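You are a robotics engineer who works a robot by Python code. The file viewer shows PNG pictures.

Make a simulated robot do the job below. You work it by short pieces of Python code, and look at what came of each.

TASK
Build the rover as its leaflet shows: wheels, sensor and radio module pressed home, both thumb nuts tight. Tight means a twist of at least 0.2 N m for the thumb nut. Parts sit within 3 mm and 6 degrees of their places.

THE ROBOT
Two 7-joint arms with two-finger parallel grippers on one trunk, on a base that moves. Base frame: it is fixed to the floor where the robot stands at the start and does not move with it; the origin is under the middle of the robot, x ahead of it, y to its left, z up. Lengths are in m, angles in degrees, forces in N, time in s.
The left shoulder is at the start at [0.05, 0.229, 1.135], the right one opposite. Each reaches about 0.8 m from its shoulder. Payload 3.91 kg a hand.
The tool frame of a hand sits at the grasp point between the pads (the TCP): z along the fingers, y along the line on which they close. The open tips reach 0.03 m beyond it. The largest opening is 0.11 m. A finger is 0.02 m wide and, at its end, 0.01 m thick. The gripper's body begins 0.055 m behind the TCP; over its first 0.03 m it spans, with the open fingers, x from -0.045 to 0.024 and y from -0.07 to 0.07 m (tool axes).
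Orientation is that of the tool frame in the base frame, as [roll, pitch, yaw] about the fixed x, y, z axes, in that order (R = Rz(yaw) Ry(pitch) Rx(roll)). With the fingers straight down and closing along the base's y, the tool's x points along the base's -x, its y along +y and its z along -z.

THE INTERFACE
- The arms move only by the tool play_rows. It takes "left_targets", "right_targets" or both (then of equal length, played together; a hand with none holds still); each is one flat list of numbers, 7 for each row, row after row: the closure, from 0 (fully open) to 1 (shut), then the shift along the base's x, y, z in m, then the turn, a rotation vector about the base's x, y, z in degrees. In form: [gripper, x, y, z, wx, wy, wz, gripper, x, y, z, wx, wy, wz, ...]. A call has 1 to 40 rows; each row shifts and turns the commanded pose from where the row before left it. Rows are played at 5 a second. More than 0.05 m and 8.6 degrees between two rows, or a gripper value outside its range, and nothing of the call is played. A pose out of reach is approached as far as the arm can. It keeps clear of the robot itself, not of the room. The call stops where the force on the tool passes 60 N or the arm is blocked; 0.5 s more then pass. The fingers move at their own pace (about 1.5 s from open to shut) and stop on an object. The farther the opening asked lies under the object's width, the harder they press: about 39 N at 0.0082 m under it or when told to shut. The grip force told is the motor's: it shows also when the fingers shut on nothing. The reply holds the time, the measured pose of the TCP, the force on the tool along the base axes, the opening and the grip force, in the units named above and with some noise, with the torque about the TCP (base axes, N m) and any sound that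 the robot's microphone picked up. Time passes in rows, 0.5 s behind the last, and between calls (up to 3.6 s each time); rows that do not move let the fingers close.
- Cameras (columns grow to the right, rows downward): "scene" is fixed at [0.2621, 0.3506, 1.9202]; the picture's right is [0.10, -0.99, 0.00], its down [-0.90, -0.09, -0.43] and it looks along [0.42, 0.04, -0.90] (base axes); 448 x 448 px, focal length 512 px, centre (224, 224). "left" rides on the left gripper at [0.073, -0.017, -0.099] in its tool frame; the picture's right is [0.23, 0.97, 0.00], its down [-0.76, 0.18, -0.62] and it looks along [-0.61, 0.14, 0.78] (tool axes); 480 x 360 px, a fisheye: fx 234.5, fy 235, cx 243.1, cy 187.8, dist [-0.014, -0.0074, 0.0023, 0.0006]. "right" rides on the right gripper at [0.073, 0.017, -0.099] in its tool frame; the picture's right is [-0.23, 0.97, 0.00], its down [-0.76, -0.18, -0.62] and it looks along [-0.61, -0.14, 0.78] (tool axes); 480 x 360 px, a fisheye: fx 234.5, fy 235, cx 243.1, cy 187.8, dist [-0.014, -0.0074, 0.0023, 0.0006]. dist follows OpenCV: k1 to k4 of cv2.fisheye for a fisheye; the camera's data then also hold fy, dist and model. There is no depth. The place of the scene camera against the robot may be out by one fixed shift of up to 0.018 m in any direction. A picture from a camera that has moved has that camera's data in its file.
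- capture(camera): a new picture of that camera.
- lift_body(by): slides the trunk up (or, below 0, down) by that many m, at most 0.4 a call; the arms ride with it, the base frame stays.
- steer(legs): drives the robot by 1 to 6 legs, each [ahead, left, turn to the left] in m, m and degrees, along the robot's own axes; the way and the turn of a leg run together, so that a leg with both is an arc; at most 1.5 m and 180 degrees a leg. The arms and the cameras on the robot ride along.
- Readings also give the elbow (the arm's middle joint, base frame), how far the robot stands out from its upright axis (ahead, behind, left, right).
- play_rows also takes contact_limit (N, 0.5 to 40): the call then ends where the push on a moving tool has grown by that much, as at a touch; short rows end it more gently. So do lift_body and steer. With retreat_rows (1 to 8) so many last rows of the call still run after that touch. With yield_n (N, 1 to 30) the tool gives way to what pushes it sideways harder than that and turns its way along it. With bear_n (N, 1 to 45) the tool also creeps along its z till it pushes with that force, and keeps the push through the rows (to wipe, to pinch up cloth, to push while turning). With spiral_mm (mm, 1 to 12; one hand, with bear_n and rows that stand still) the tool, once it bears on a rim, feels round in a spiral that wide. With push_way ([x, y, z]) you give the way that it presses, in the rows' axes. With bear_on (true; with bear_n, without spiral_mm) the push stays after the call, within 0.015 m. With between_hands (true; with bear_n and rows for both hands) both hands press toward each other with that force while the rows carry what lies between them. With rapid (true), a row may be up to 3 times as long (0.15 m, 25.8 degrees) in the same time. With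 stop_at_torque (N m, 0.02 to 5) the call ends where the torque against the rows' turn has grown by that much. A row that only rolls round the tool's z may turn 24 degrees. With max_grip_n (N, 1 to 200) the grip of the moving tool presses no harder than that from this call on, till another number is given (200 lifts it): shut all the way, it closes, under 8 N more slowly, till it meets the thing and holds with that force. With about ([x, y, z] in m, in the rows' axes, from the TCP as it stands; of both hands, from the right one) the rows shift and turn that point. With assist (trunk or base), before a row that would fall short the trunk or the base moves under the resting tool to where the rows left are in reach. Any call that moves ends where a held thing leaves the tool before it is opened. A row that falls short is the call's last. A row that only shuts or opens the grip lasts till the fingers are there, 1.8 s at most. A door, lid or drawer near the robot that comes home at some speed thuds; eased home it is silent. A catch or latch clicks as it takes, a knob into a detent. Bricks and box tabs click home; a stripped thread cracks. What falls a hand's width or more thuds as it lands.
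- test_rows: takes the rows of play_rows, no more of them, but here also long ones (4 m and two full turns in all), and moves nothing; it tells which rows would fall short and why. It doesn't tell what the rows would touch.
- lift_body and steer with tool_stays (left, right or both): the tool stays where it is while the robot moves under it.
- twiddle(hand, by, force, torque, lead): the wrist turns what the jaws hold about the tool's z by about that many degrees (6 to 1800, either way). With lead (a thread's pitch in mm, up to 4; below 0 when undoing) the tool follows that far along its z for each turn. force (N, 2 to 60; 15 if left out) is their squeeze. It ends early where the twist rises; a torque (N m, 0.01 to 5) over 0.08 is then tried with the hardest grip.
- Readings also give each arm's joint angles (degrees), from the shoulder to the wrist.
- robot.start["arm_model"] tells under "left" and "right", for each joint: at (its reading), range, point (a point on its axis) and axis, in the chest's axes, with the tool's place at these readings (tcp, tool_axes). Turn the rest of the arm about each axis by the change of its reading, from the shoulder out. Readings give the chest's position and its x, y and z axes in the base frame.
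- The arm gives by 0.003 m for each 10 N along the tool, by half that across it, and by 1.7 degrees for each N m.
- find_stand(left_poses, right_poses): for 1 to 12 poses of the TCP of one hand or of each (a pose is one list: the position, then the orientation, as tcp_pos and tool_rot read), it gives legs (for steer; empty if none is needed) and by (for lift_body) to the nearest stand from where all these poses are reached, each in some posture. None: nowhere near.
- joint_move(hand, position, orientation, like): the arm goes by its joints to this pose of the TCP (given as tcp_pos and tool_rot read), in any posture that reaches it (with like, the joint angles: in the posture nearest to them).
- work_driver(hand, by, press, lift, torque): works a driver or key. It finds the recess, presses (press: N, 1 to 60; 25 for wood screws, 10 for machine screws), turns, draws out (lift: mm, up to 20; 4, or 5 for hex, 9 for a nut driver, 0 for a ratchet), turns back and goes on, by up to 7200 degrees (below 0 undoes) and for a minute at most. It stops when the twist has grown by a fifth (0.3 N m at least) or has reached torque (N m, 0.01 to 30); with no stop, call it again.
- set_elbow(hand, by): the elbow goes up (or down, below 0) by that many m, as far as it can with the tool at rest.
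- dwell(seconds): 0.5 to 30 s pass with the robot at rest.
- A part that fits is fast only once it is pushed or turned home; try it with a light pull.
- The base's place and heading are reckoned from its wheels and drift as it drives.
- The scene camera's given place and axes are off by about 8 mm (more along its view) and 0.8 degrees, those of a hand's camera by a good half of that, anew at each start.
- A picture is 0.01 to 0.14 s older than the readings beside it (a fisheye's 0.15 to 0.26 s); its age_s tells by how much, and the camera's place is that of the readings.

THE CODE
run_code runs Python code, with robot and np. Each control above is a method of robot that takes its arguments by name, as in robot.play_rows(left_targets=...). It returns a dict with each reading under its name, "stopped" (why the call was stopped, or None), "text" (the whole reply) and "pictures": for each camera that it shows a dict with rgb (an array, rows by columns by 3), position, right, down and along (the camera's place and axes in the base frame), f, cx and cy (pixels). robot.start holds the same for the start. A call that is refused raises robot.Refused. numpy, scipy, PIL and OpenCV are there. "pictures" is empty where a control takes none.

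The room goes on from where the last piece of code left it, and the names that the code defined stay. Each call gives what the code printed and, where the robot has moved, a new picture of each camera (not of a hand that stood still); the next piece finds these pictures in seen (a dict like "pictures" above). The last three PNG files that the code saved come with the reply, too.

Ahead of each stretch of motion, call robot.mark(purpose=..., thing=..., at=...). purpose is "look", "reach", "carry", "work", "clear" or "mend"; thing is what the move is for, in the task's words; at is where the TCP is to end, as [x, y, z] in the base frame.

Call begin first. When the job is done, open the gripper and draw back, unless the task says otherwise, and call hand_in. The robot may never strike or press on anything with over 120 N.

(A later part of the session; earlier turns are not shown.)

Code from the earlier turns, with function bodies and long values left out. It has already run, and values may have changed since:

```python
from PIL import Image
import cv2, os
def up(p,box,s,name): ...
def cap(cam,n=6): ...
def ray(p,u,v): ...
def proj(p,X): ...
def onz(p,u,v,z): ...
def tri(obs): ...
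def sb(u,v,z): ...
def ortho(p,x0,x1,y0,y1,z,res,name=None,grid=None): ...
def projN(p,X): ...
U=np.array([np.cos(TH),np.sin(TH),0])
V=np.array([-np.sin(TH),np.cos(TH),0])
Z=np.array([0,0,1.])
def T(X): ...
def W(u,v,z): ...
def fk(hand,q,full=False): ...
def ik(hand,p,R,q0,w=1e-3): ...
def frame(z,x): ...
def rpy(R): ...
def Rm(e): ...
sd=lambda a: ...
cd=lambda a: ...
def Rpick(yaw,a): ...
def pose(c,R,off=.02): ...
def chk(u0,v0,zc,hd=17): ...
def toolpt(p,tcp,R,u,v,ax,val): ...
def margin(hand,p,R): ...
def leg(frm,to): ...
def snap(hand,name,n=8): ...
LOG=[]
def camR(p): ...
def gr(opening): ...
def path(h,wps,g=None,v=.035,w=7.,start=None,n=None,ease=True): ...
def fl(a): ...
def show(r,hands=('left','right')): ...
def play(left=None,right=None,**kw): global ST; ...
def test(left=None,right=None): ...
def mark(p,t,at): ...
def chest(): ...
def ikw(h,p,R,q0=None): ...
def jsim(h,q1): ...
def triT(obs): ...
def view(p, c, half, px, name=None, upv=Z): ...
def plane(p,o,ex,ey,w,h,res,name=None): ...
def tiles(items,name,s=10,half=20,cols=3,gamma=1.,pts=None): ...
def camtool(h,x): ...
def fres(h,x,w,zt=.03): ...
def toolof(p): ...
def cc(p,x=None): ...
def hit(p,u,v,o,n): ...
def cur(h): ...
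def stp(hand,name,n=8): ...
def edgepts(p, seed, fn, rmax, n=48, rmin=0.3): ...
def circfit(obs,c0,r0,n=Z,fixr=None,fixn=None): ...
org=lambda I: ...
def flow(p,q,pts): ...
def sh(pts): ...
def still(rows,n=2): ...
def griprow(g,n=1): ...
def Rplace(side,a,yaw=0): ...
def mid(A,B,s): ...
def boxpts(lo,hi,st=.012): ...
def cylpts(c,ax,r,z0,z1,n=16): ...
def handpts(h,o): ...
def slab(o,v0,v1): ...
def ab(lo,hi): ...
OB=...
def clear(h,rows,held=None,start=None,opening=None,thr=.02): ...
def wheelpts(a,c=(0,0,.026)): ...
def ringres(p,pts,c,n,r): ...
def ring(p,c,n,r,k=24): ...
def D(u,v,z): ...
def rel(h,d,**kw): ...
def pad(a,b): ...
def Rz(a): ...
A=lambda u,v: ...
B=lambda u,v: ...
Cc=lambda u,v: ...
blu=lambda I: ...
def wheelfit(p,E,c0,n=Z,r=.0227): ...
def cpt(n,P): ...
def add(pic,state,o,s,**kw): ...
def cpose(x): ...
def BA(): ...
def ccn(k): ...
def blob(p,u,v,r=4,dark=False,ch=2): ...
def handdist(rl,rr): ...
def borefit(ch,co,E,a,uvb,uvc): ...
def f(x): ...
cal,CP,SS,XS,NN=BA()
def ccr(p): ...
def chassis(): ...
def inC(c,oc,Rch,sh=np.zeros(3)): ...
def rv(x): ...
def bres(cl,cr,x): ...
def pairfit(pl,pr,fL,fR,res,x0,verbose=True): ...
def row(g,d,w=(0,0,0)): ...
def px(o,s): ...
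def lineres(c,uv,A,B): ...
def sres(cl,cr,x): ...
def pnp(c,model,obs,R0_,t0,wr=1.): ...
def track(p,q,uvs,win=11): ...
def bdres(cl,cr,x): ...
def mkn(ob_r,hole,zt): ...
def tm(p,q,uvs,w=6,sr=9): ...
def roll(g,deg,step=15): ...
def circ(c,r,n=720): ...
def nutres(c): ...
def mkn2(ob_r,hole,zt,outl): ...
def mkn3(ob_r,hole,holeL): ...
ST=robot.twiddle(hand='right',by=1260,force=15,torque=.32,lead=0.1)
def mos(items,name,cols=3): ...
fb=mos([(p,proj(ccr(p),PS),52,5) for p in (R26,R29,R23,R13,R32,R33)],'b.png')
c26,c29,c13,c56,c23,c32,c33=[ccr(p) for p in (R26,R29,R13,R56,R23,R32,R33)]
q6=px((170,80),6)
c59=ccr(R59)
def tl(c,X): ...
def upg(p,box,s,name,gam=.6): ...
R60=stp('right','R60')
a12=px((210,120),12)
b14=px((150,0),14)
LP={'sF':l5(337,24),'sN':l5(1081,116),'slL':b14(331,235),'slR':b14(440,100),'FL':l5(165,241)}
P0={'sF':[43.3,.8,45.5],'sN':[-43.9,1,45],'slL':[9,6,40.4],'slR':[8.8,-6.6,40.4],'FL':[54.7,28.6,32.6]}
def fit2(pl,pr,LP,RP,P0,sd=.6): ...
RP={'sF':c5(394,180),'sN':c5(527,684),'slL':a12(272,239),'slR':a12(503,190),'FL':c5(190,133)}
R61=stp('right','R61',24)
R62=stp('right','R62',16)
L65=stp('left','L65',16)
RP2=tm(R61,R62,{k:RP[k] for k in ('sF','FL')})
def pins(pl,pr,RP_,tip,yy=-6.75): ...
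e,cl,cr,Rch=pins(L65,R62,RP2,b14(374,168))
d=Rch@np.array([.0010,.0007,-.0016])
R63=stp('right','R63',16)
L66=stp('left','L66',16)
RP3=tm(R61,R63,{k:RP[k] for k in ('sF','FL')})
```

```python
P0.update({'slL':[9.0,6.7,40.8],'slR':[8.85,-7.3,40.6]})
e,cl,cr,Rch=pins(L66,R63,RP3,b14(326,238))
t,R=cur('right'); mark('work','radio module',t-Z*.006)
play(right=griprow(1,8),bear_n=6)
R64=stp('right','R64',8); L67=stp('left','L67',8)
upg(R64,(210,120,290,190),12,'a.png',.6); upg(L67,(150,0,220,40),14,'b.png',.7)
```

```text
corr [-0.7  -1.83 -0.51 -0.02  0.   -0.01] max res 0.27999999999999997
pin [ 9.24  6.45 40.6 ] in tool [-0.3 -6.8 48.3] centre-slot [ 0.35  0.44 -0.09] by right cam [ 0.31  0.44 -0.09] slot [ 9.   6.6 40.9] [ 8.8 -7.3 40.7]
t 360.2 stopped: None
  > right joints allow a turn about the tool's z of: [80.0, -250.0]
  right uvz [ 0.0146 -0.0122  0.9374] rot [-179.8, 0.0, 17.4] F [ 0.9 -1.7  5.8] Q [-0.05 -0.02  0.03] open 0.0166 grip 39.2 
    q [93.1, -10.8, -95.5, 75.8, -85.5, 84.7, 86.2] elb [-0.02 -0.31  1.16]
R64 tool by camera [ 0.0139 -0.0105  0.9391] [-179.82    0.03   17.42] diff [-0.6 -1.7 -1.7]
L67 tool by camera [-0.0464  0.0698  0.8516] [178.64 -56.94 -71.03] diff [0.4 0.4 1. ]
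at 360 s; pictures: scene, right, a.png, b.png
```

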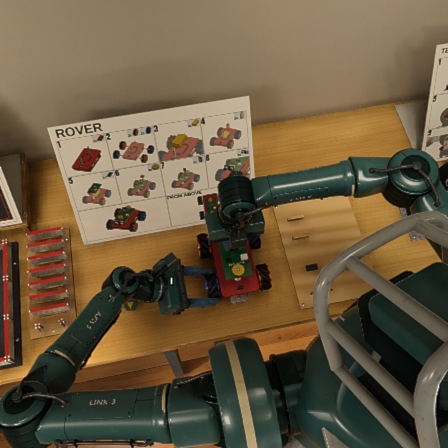

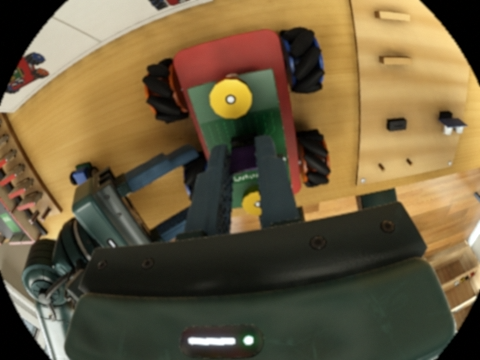

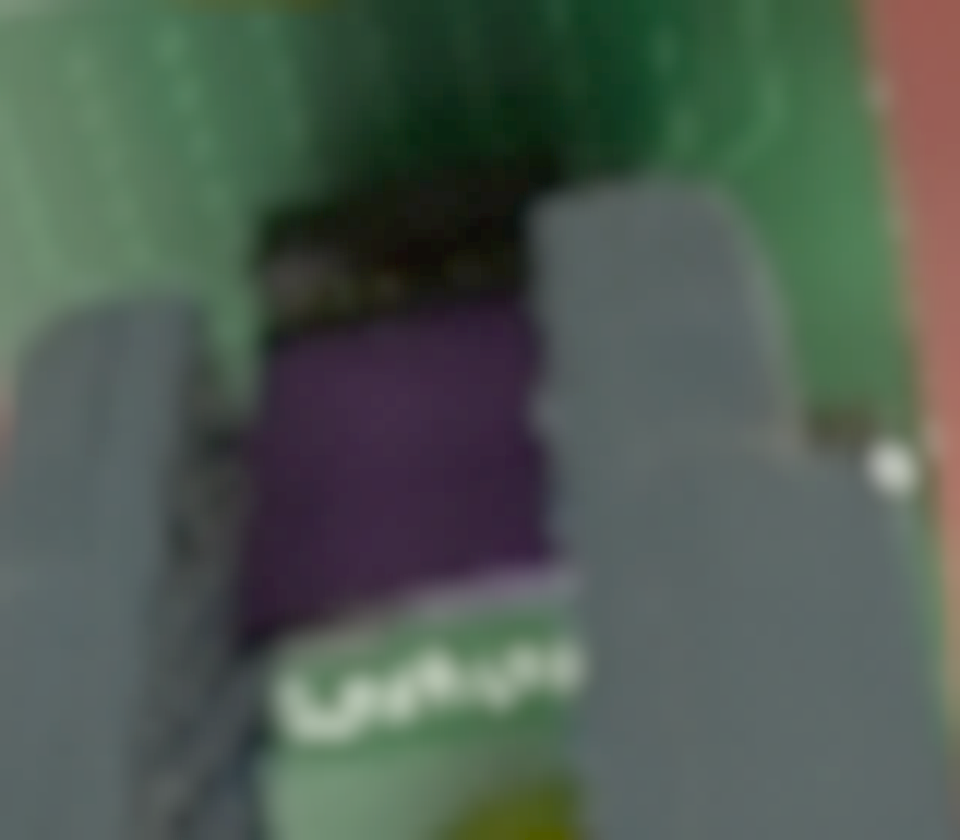

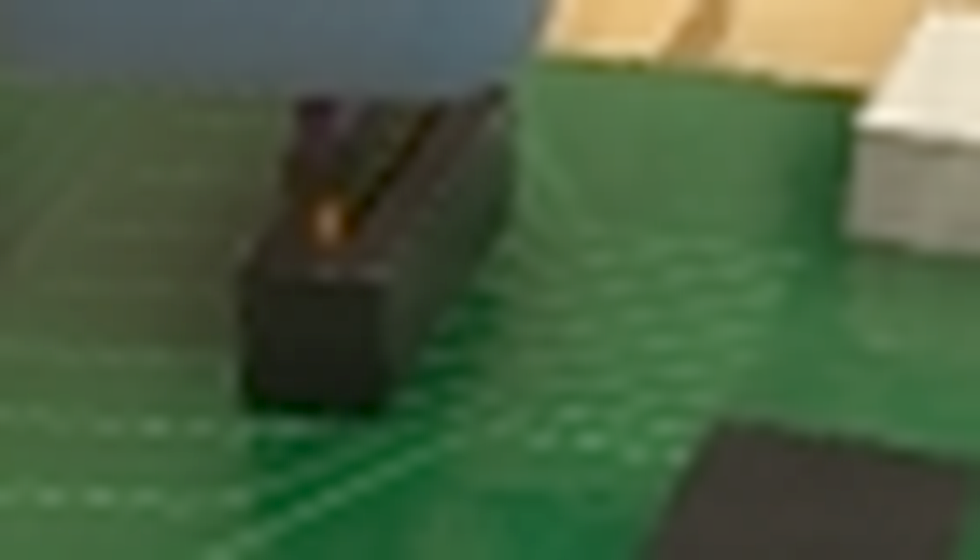

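```python
rows=griprow(1,9); rows[0,1:4]=D(.0001,-.0003,0)
play(right=rows,bear_n=20); show(ST,['left'])
R65=stp('right','R65',8); L68=stp('left','L68',8)
upg(R65,(210,120,290,190),12,'a.png',.6); upg(L68,(150,0,220,40),14,'b.png',.55)
```

```text
t 362.2 stopped: None
  > right joints allow a turn about the tool's z of: [80.0, -250.0]
  > heard: snap
  right uvz [ 0.014  -0.0106  0.9347] rot [-179.8, -0.1, 17.3] F [-1.  -1.7 19.3] Q [-0.11  0.03  0.02] open 0.0166 grip 38.9 
    q [92.7, -10.8, -95.9, 75.6, -85.9, 84.3, 86.2] elb [-0.02 -0.31  1.15]
t 362.2 stopped: None
  > right joints allow a turn about the tool's z of: [80.0, -250.0]
  > heard: snap
  left uvz [-0.0461  0.0708  0.8518] rot [178.4, -56.8, -70.8] F [ 1.9  1.3 -2.9] Q [-0.02  0.3  -0.03] open 0.0583 grip 38.4 
    q [39.4, 79.7, -70.6, 112.6, -44.1, 47.8, -93.3] elb [-0.28  0.37  1.09]
R65 tool by camera [ 0.0135 -0.0101  0.9357] [-179.79   -0.04   17.37] diff [-0.5 -0.4 -1. ]
L68 tool by camera [-0.0464  0.0698  0.8517] [178.63 -56.91 -70.99] diff [0.4 0.3 0.9]
at 362 s; pictures: scene, right, a.png, b.png
```

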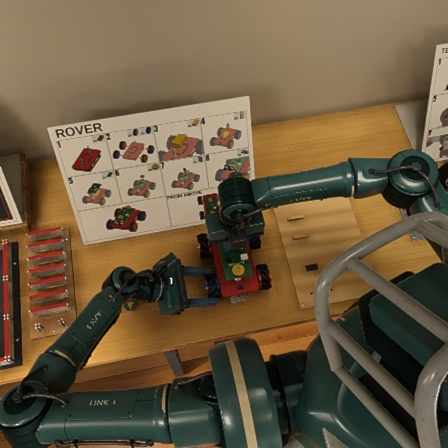

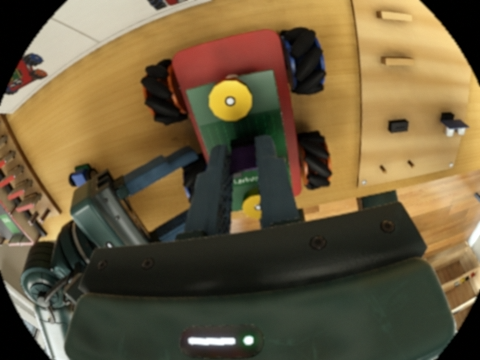

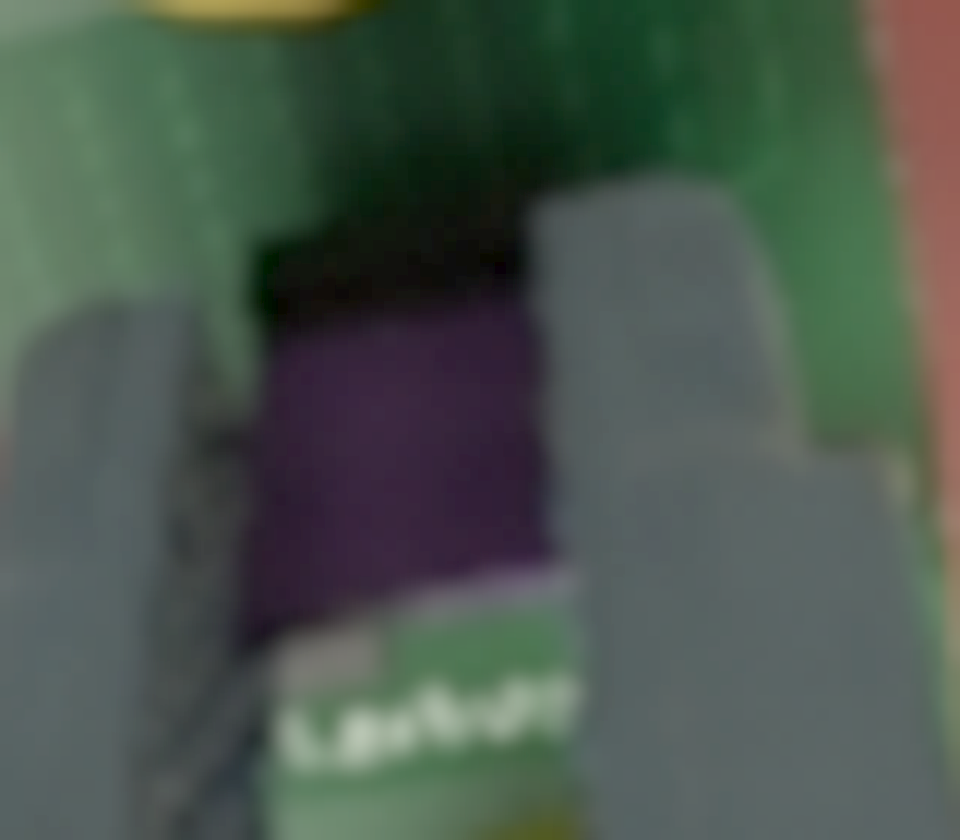

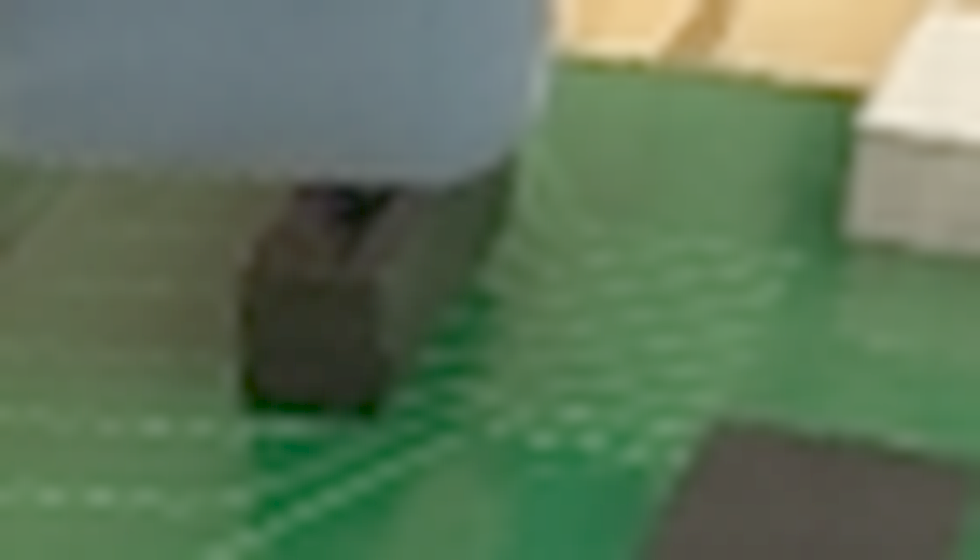

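```python
play(right=still(np.array([row(1,Z*.0025)]*2),3)); print(ST.get('right_mean force'))
```

```text
t 363.3 stopped: None
  > right joints allow a turn about the tool's z of: [80.0, -250.0]
  right uvz [ 0.014  -0.0106  0.9347] rot [-179.8, 0.0, 17.3] F [ 1.5 -1.4  8.7] Q [-0.06 -0.03 -0.01] open 0.0166 grip 39.1 
    q [92.7, -10.8, -95.9, 75.7, -85.8, 84.3, 86.2] elb [-0.02 -0.31  1.15]
[0.63, -1.89, 9.14]
at 363 s; pictures: scene
```

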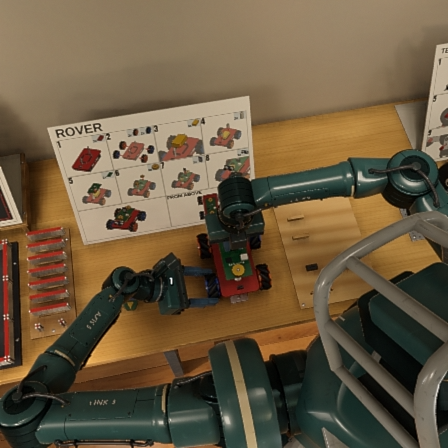

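```python
play(right=still(np.array([row(1,Z*.0026+V*-.0001)]*2),3)); print(ST.get('right_mean force'))
if ST['right_mean force'][2]>-1.2:
    play(right=still(np.array([row(1,Z*float(np.clip((ST['right_mean force'][2]+2.2)/2500,.0004,.002)))]),3)); print(ST.get('right_mean force'))
show(ST,['left'])
L69=stp('left','L69',8); upg(L69,(150,0,220,40),14,'b.png',.55)
```

```text
t 364.4 stopped: None
  > right joints allow a turn about the tool's z of: [80.0, -250.0]
  right uvz [ 0.0142 -0.0104  0.935 ] rot [-179.9, 0.2, 17.4] F [-0.2 -2.9 -3.1] Q [-0.1   0.03  0.  ] open 0.0166 grip 38.8 
    q [92.8, -11.0, -95.8, 75.5, -85.6, 84.6, 86.1] elb [-0.02 -0.31  1.15]
[0.34, -1.14, -2.44]
t 364.4 stopped: None
  > right joints allow a turn about the tool's z of: [80.0, -250.0]
  left uvz [-0.0457  0.071   0.8518] rot [178.3, -56.8, -71.1] F [ 0.6  0.6 -0.5] Q [0.04 0.29 0.1 ] open 0.0583 grip 38.4 
    q [39.5, 79.7, -70.6, 112.6, -44.2, 48.1, -93.4] elb [-0.28  0.37  1.09]
L69 tool by camera [-0.0461  0.07    0.8516] [178.63 -56.94 -71.25] diff [0.4 0.4 0.9]
at 364 s; pictures: scene, b.png
```

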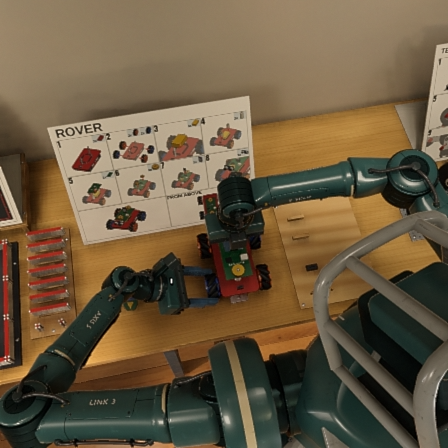

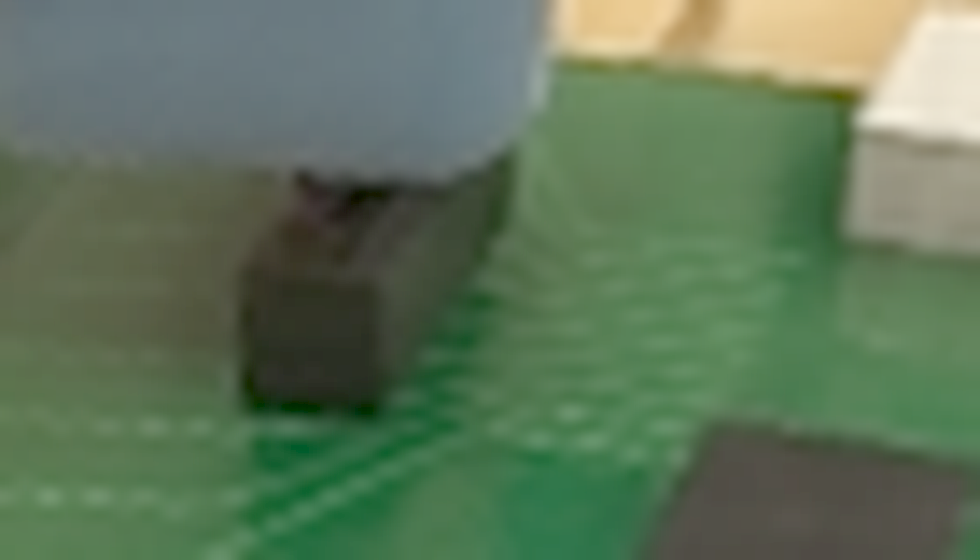

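```python
print('left cam in chassis',cl['position']*1000)
c60=ccr(R60); s12=px((330,95),12)
dv=W(-.0342,-.1897,.8438)-(onz(c59,*q6(369,579),.8438)+onz(c59,*q6(549,543),.8438))/2; print('bias',T(W(0,0,0)+dv))
for n,uv,z in [('tL',(288,558),.837),('tR',(962,458),.837),('bL',(150,374),.8165),('bR',(775,286),.8165)]: print(n,T(onz(c59,*s12(*uv),z)))
upg(L69,(260,50,320,100),16,'b.png',.55)
im=np.array(Image.fromarray(L69['rgb']).crop((240,0,380,110)).resize((1120,880),Image.LANCZOS))
for off,col in [(2.5,(255,0,0)),(5.5,(0,255,255))]:
    zt=8.5+2+15
    P=boxpts([-68.9-off-10,22,zt],[-68.9-off+10,32,zt+27],3)/1000
    hull=cv2.convexHull(((projN(cl,P)-[240,0])*8).astype(np.int32)); cv2.polylines(im,[hull],True,col,1)
for v_ in (-3.8,-1.3,1.3,3.8):
    a_,b_=[tuple(((proj(cl,np.array([-68.9,v_,z_])/1000)-[240,0])*8).astype(int)) for z_ in (10.5,16.5)]; cv2.line(im,a_,b_,(255,255,0),1)
Image.fromarray(im).save('a.png')
```

```text
left cam in chassis [-32.7222 126.5421 112.3224]
bias [ 0.0006 -0.0027  0.    ]
tL [-0.0306 -0.2549  0.837 ]
tR [-0.0306 -0.2987  0.837 ]
bL [-0.0297 -0.255   0.8165]
bR [-0.0293 -0.2982  0.8165]
at 364 s; pictures: b.png, a.png
```

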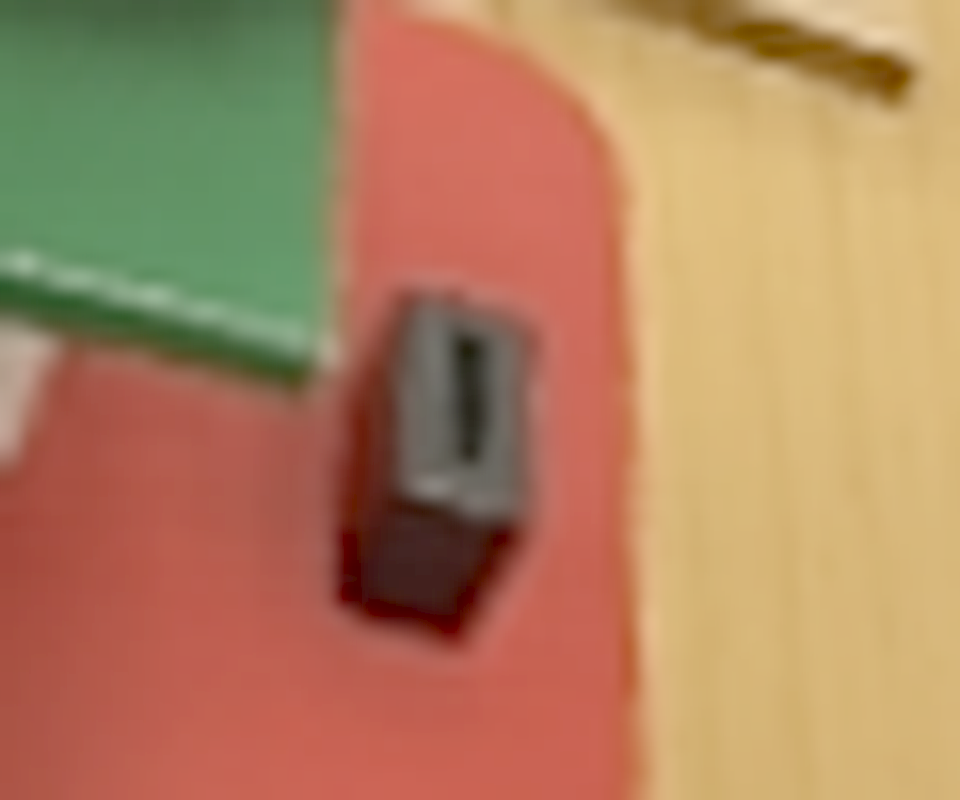

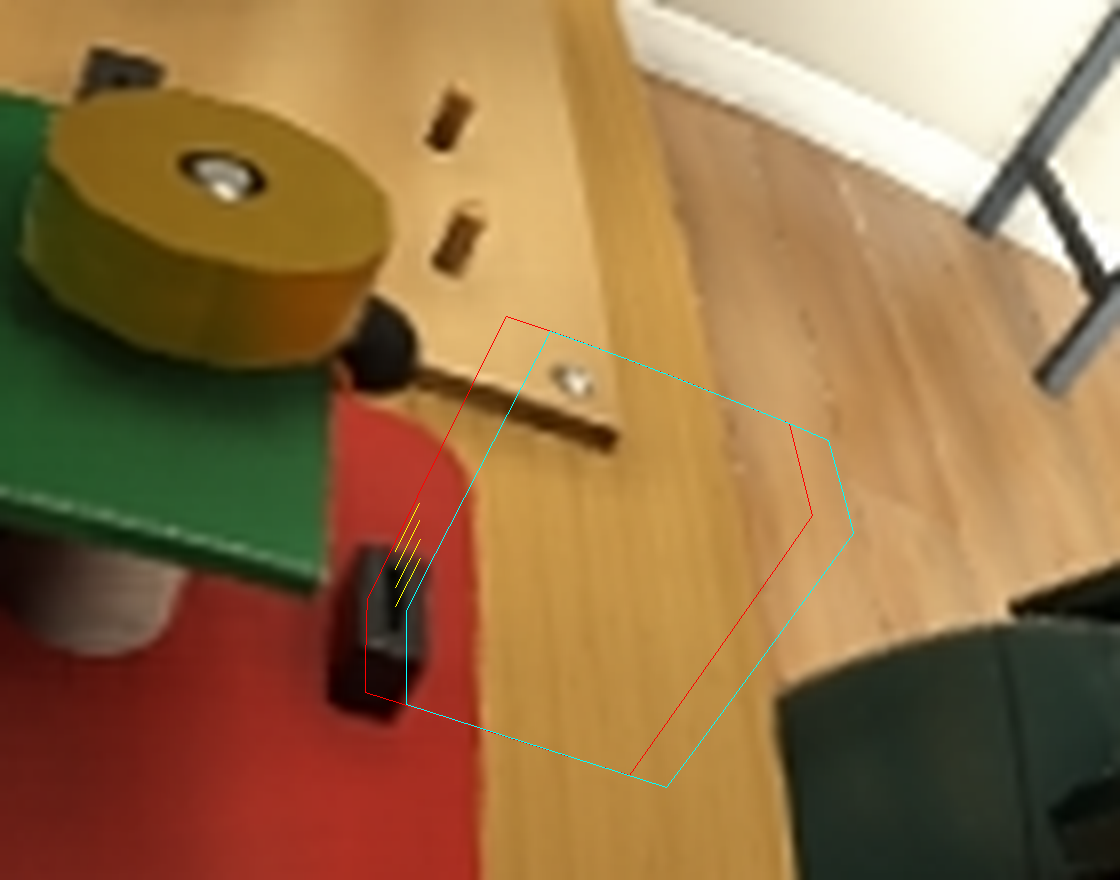

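```python
t,R=cur('right'); g=gr(.034)
mark('clear','radio module',t+Z*.03)
play(right=np.vstack([griprow(g,1),row(g,Z*.008),row(g,Z*.013),row(g,Z*.009)]))
L70=stp('left','L70',8); upg(L70,(150,0,220,40),14,'b.png',.6)
t,R=cur('right'); g=gr(.062); R0_=Rpick(0,0)
PG=W(-.0352,-.2796,.852)
wps=[(W(.002,-.08,.962),Rpick(230,0)),(W(-.02,-.19,.945),Rpick(300,0)),(W(-.033,-.268,.915),Rpick(352,0)),(PG+Z*.035,R0_),(PG,R0_)]
rows=still(path('right',wps,g=g,w=8.),2)
OB['radio2']=(np.zeros(3),np.eye(3),np.array([.009,-.022,.8]),np.array([.016,-.002,.925]))
clear('right',rows); test(right=rows); handdist(griprow(1,len(rows)),rows)
print([(T(r['right_tcp_pos']).round(2).tolist(),T(r['right_elbow']).round(2).tolist()) for r in LOG if r['time']>125 and T(r['right_tcp_pos'])[1]<-.25][::2])
```

```text
t 366.0 stopped: None
  > right joints allow a turn about the tool's z of: [90.0, -250.0]
  right uvz [ 0.0136 -0.0116  0.9683] rot [-179.9, 0.1, 17.4] F [ 0.3  0.3 -0.5] Q [ 0.   -0.02  0.02] open 0.0335 grip 0.1 
    q [95.8, -10.6, -93.1, 75.7, -83.3, 87.4, 86.1] elb [-0.03 -0.31  1.17]
L70 tool by camera [-0.0461  0.0701  0.8516] [178.63 -56.95 -71.24] diff [0.4 0.3 1. ]
28 rows {('radio2', 'finger'): (0.0112, 3), ('sensor', 'finger'): (0.0064, 27), ('tray', 'finger'): (0.016, 25)}
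every row is in reach
hand dist [0.064 0.072 0.081 0.087 0.096 0.107 0.12  0.131 0.137 0.136 0.139 0.145 0.154 0.161 0.171 0.182 0.196 0.213 0.232 0.241 0.25  0.26  0.27  0.278
 0.275 0.273 0.273 0.273]
[([-0.08, -0.28, 0.84], [-0.09, -0.58, 1.05]), ([0.01, -0.31, 0.85], [-0.09, -0.59, 1.08]), ([0.11, -0.29, 0.84], [-0.05, -0.53, 1.08]), ([0.06, -0.29, 0.84], [-0.06, -0.56, 1.1])]
at 366 s; pictures: scene, right, b.png
```

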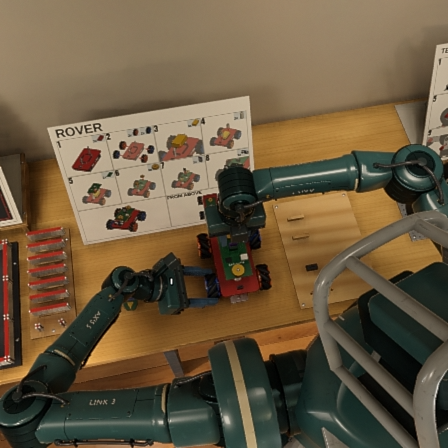

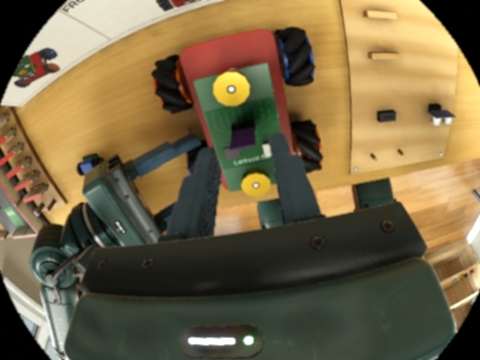

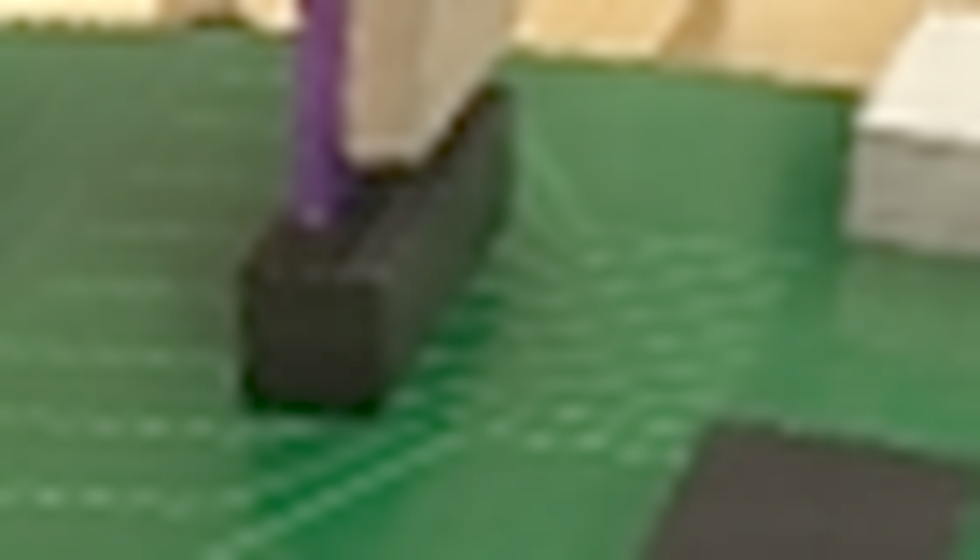

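```python
R66=stp('right','R66',8)
mark('reach','sensor',PG)
play(right=rows)
R67=stp('right','R67',12); upg(R67,(180,110,310,210),8,'a.png',.7)
```

```text
R66 tool by camera [ 0.0133 -0.0107  0.9681] [179.92   0.11  17.39] diff [-0.3 -0.9  0.2]
t 371.7 stopped: None
  > right joints allow a turn about the tool's z of: [270.0, -80.0]
  right uvz [-0.0376 -0.2777  0.8487] rot [-179.8, -0.3, -163.0] F [ 0.2 -0.6  0. ] Q [ 0.04 -0.   -0.01] open 0.0619 grip 0.2 
    q [82.6, 39.7, -103.3, 123.6, -104.7, 78.5, -93.6] elb [-0.07 -0.57  1.11]
R67 tool by camera [-0.0376 -0.2788  0.8497] [-179.89   -0.4  -163.04] diff [-0.1 -1.1 -1. ]
at 372 s; pictures: scene, right, a.png
```

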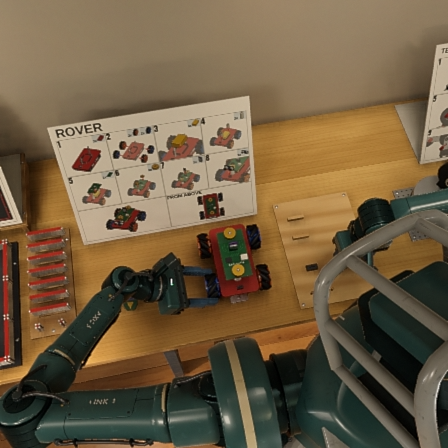

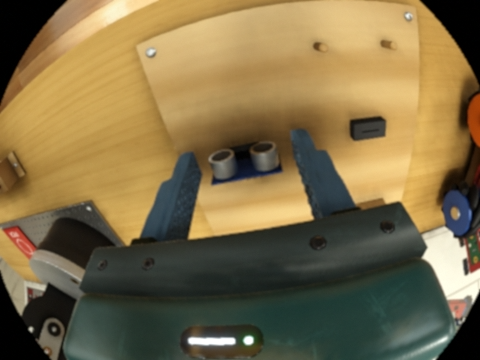

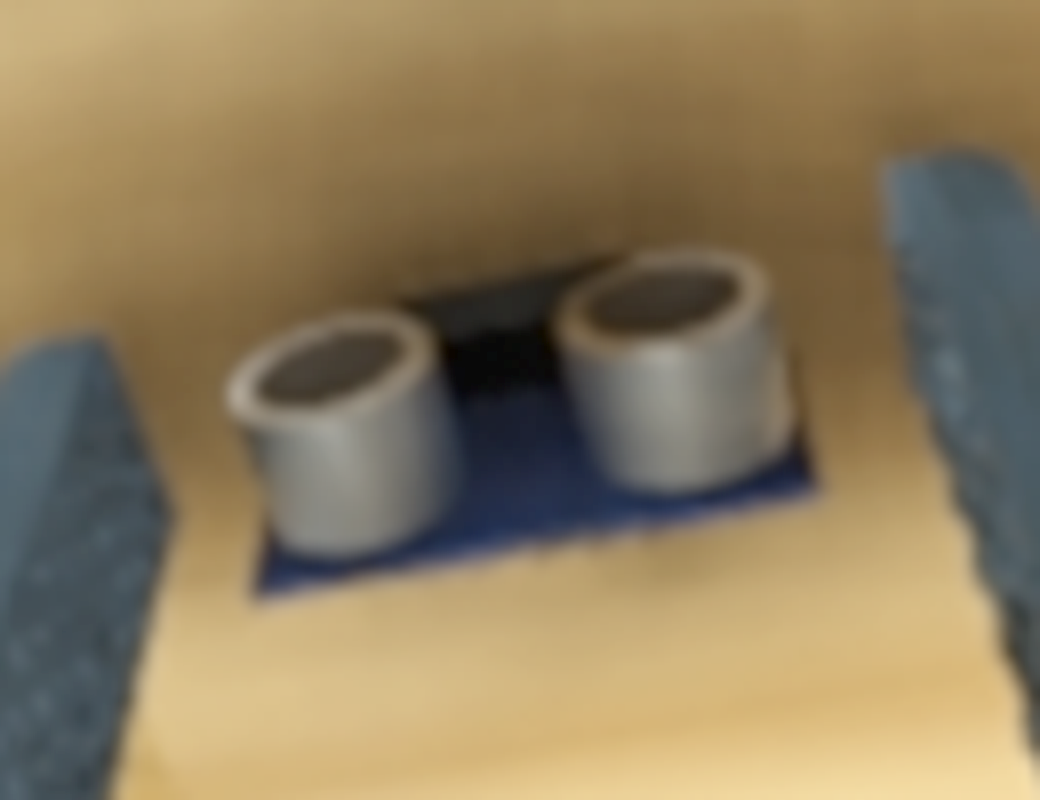

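```python
s8=px((180,110),8); c67=ccr(R67)
for z in (.836,.837,.838):
    A_,B_=[onz(c67,*s8(*uv),z) for uv in [(250,601),(823,492)]]; print(z,T(A_),T(B_),tl(c67,A_),tl(c67,B_),np.linalg.norm(A_-B_))
A_,B_=[onz(c67,*s8(*uv),.8265) for uv in [(331,368),(662,302)]]; print('eyes',T(A_),T(B_),tl(c67,A_),tl(c67,B_))
print('top R',triT([(c26,*fb[0](42,353)),(c59,*s12(962,455)),(c33,*fb[5](1074,908)),(c67,*s8(251,595))]))
print('top L',triT([(c26,*fb[0](471,282)),(c59,*s12(288,552)),(c33,*fb[5](1486,713)),(c67,*s8(822,486))]))
for k,uv in (('sNR',(152,53)),('sNL',(409,16))):
    b_=blob(R67,*uv,5,False); print(k,b_,T(XS[k]),T(onz(c67,*b_[:2],XS[k][2])))
```

```text
0.836 [-0.03   -0.3015  0.836 ] [-0.0302 -0.2574  0.836 ] [ -7.7 -22.7  13.7] [-7.5 21.5 13.6] 0.04417980153337585
0.837 [-0.0307 -0.3012  0.837 ] [-0.0309 -0.2574  0.837 ] [ -7.  -22.3  12.7] [-6.8 21.4 12.6] 0.04379009233891457
0.838 [-0.0314 -0.3008  0.838 ] [-0.0316 -0.2574  0.838 ] [ -6.3 -22.   11.7] [-6.1 21.4 11.6] 0.04340038314445334
eyes [-0.0432 -0.292   0.8265] [-0.0431 -0.2664  0.8265] [  5.4 -13.1  23.3] [ 5.3 12.4 23.2]
top R (array([-0.0304, -0.301 ,  0.8356]), [array([ 0.8, -0.8]), array([ 1.5, -1.2]), array([-0. , -1.2]), array([ 0.5, -0.3])])
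top L (array([-0.0304, -0.2569,  0.8353]), [array([ 1.4, -1.4]), array([ 1.9, -1.6]), array([ 0.1, -0.3]), array([ 0.6, -0.3])])
sNR (np.float64(150.80464013448866), np.float64(51.904915219605684)) [-0.1132 -0.3194  0.8065] [-0.1159 -0.3192  0.8065]
sNL (np.float64(408.6004646263375), np.float64(16.00724311539564)) [-0.1135 -0.1489  0.8061] [-0.1159 -0.1495  0.8061]
at 372 s; pictures: none, as the robot has not moved
```

```python
d=c67['R']@np.array([-.0018,0,.001])
play(right=np.array([row(gr(.054),d),row(gr(.050),d*0),row(1,d*0),row(1,d*0)]),max_grip_n=25)
R68=stp('right','R68',12); upg(R68,(180,110,310,210),8,'a.png',.7)
c68=ccr(R68); E2=tm(R67,R68,{0:s8(331,368),1:s8(662,302)})
print([tl(c68,onz(c68,*E2[k],.8257)) for k in E2])
```

```text
t 373.1 stopped: None
  > right joints allow a turn about the tool's z of: [270.0, -80.0]
  right uvz [-0.0345 -0.279   0.8488] rot [-179.8, -0.3, -163.0] F [ 1.1 -0.1 -0.1] Q [-0.04 -0.05  0.  ] open 0.0431 grip 23.5 
    q [82.5, 39.5, -103.2, 122.8, -104.6, 78.4, -94.1] elb [-0.07 -0.57  1.1 ]
R68 tool by camera [-0.0326 -0.2789  0.8479] [-179.75   -0.2  -162.97] diff [-1.9  0.1  0.9]
[array([  8.2, -13.5,  22.3]), array([ 8.2, 12.9, 22.2])]
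at 373 s; pictures: scene, right, a.png
```

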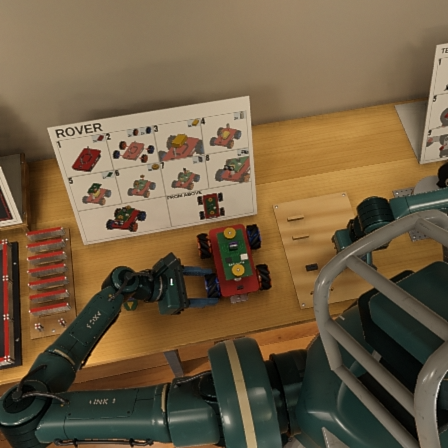

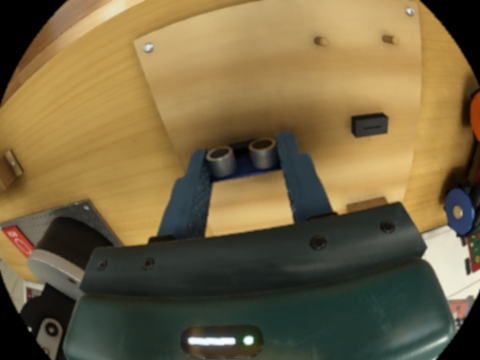

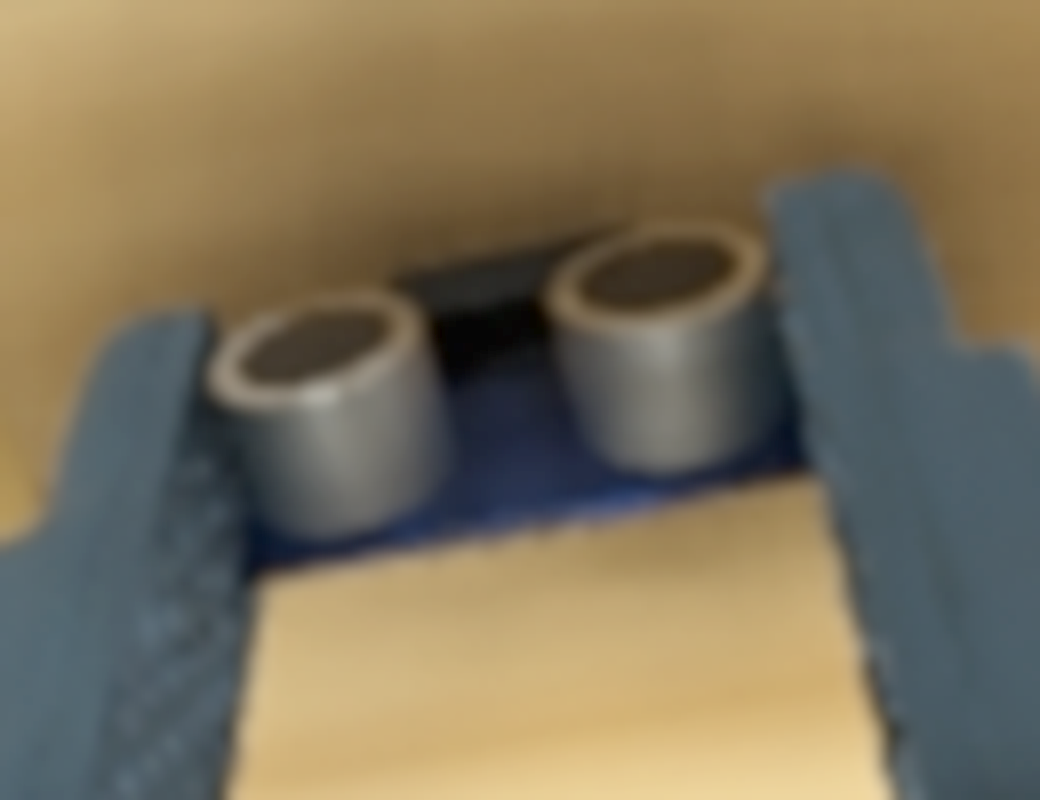

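```python
oc,Rc_=chassis(); yawc=np.degrees(np.arctan2(Rc_[:,0]@V,Rc_[:,0]@U)); print(yawc)
PH=oc+Rc_@np.array([-.0742,.0004,.0555])+D(.0008,.0005,.001); print(T(PH))
t,R=cur('right'); RH=Rpick(yawc,0)
OB.pop('sensor',None); OB['wNR2']=(np.zeros(3),np.eye(3),np.array([-.076,-.09,.8]),np.array([-.015,-.055,.87])); OB['wNL2']=(np.zeros(3),np.eye(3),np.array([-.076,.032,.8]),np.array([-.015,.066,.87]))
r1=np.array([row(1,Z*d_) for d_ in (.003,.005,.007)])
wps=[(t+Z*.045,R),(W(-.065,-.17,.925),mid(R,RH,.5)),(PH+D(-.01,-.035,.026),RH),(PH+D(-.003,0,.012),RH),(PH,RH)]
rows=still(np.vstack([r1,path('right',wps,g=1,start=(t+Z*.015,R),v=.03)]),2)
held=np.vstack([boxpts([-.0055,-.022,.012],[.009,.022,.033],.005),boxpts([-.006,-.005,.03],[-.003,.005,.042],.003)])
clear('right',rows,held,opening=.044); test(right=rows)
rr=rows.copy(); rr[:,0]=gr(.056); rr=np.vstack([rr,row(gr(.056),-Z*.013)]); handdist(griprow(1,len(rr)),rr); print(rows[:,1:4]@np.c_[U,V,Z])
```

```text
0.11539444034298879
[-0.0692 -0.0114  0.9095]
18 rows {('table', 'finger'): (0.0183, 0), ('tray', 'finger'): (0.0133, 0), ('table', 'held'): (0.0064, 0), ('tray', 'held'): (0.0014, 0), ('nutN', 'finger'): (0.0104, 15), ('nutN', 'held'): (0.0102, 15), ('brd', 'held'): (0.0112, 15), ('brd', 'finger'): (0.0072, 17), ('wNR2', 'finger'): (0.0158, 17), ('wNL2', 'finger'): (0.0156, 17), ('chassis', 'held'): (0.0125, 17), ('wNR', 'finger'): (0.0182, 15)}
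every row is in reach
hand dist [0.272 0.273 0.275 0.278 0.281 0.271 0.244 0.211 0.18  0.154 0.129 0.105 0.084 0.063 0.046 0.037 0.037 0.037 0.026]
[[ 0.      0.      0.003 ]
 [ 0.      0.      0.005 ]
 [ 0.      0.      0.007 ]
 [ 0.      0.      0.0119]
 [-0.      0.      0.0189]
 [-0.0045  0.0126  0.0119]
 [-0.0095  0.0284  0.0087]
 [-0.0106  0.035   0.0062]
 [-0.0077  0.0323  0.0044]
 [-0.0047  0.0282  0.0036]
 [-0.0043  0.029   0.0032]
 [-0.0034  0.0291  0.0024]
 [-0.0018  0.0284  0.0012]
 [ 0.0023  0.0312 -0.004 ]
 [ 0.0051  0.0133 -0.0114]
 [ 0.0025  0.     -0.0105]
 [ 0.      0.      0.    ]
 [ 0.      0.      0.    ]]
at 373 s; pictures: scene
```

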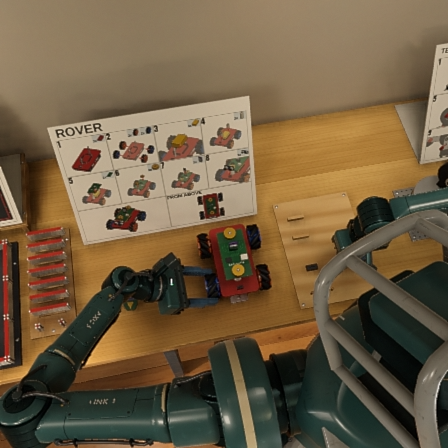

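```python
last=rows[-3].copy(); a_=last.copy(); a_[1:]*=.67; b_=last.copy(); b_[1:]*=.33
rows2=still(np.vstack([rows[:-3],a_,b_]),2)
mark('carry','sensor',PH)
play(right=rows2,max_grip_n=200)
R69=stp('right','R69',16); L71=stp('left','L71',16)
upg(R69,(150,90,340,230),6,'a.png',.7); upg(L71,(260,40,320,100),16,'b.png',.6); upg(L71,(200,0,400,150),5,'c.png',.8)
```

```text
t 377.0 stopped: None
  > right joints allow a turn about the tool's z of: [250.0, -90.0]
  right uvz [-0.0695 -0.0138  0.909 ] rot [179.9, -0.2, -163.1] F [-0.   0.5  0.1] Q [0.   0.   0.02] open 0.043 grip 37.7 
    q [88.2, -10.6, -95.6, 91.3, -91.8, 84.7, -77.5] elb [-0.02 -0.31  1.13]
R69 tool by camera [-0.0691 -0.0137  0.9094] [-179.99   -0.21 -163.03] diff [-0.4  0.1 -0.4]
L71 tool by camera [-0.0461  0.07    0.8516] [178.61 -57.03 -71.28] diff [0.3 0.3 1. ]
at 377 s; pictures: scene, right, a.png, b.png, c.png
```

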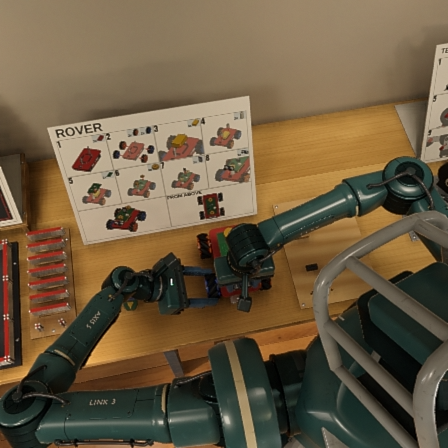

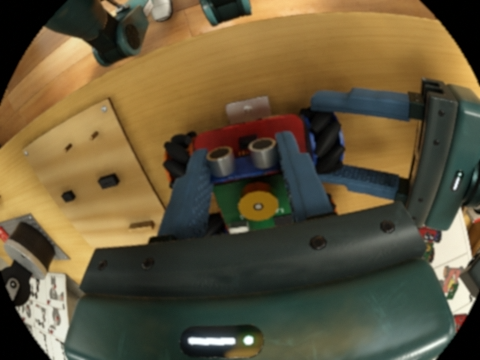

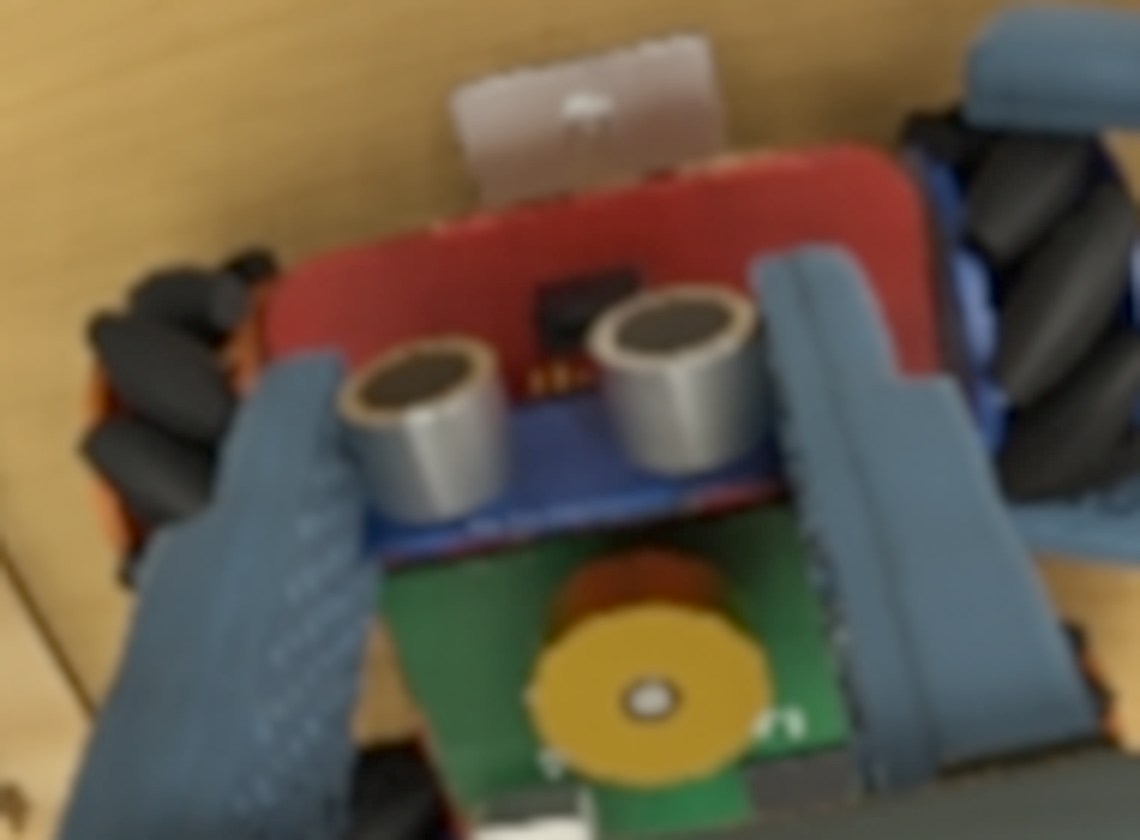

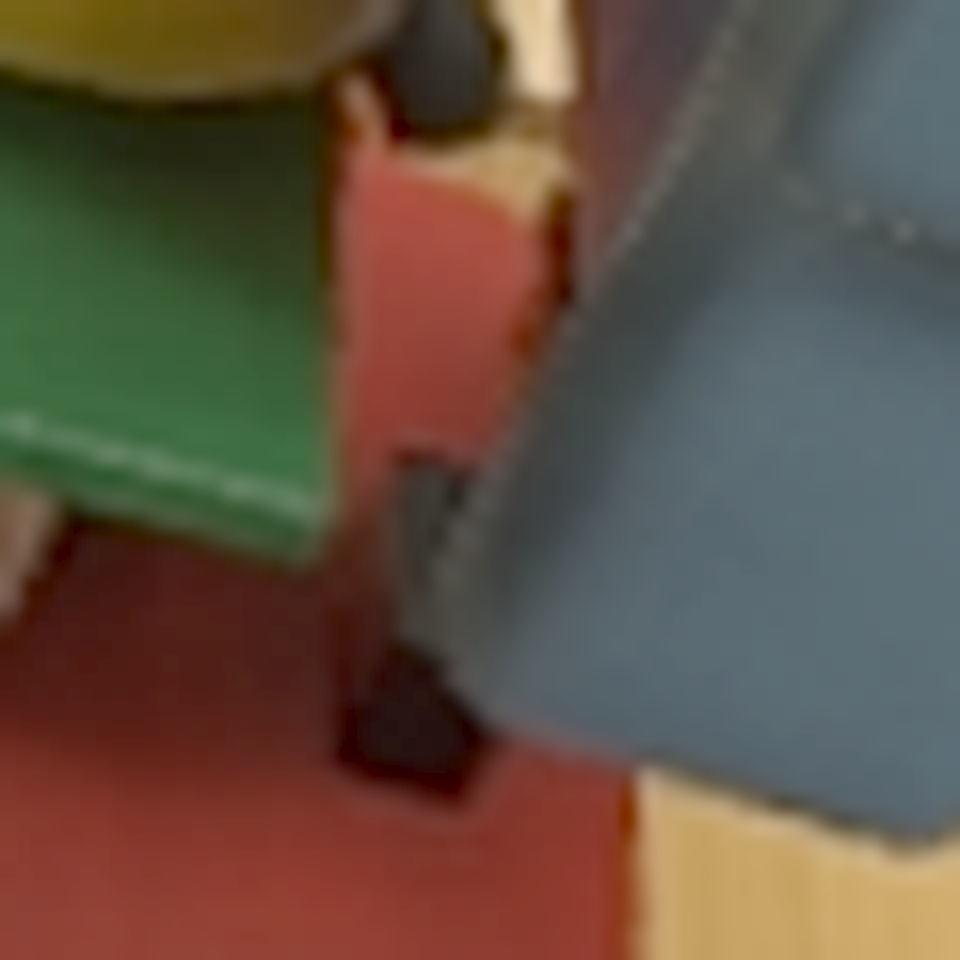

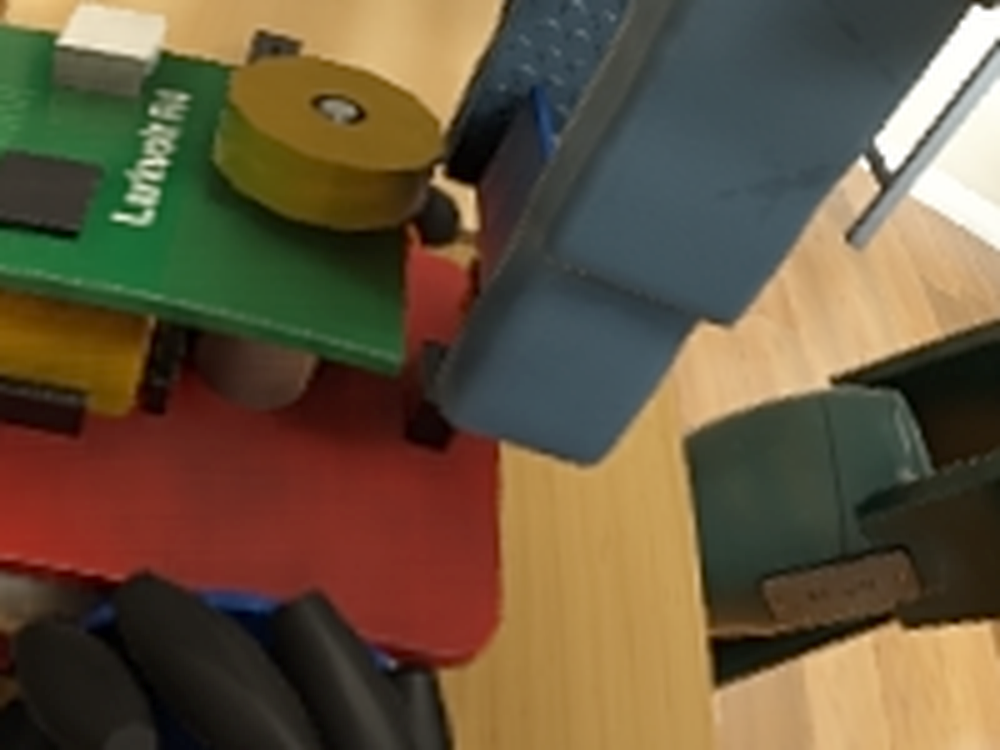

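```python
R69=stp('right','R69',32); L71=stp('left','L71',32)
def gray(p,box,s,name,gam=.6,ch=1):
    a=np.array(Image.fromarray(p['rgb']).crop(box).resize(((box[2]-box[0])*s,(box[3]-box[1])*s),Image.BICUBIC)).astype(float)
    y=a@[.299,.587,.114]; y=np.clip((y-y.min())/(np.percentile(y,80)-y.min()),0,1)**gam*255
    Image.fromarray(np.hstack([(255*(a/255)**.6),np.dstack([y]*3)]).astype(np.uint8)).save(name)
gray(R69,(232,130,262,162),24,'a.png',.9); gray(L71,(278,48,302,80),24,'b.png',.9); gray(L70,(278,60,302,92),24,'c.png',.9)
```

```text
R69 tool by camera [-0.0691 -0.0137  0.9094] [-179.99   -0.21 -163.03] diff [-0.4  0.1 -0.4]
L71 tool by camera [-0.0461  0.07    0.8516] [178.61 -57.03 -71.28] diff [0.3 0.3 1. ]
at 377 s; pictures: a.png, b.png, c.png
```

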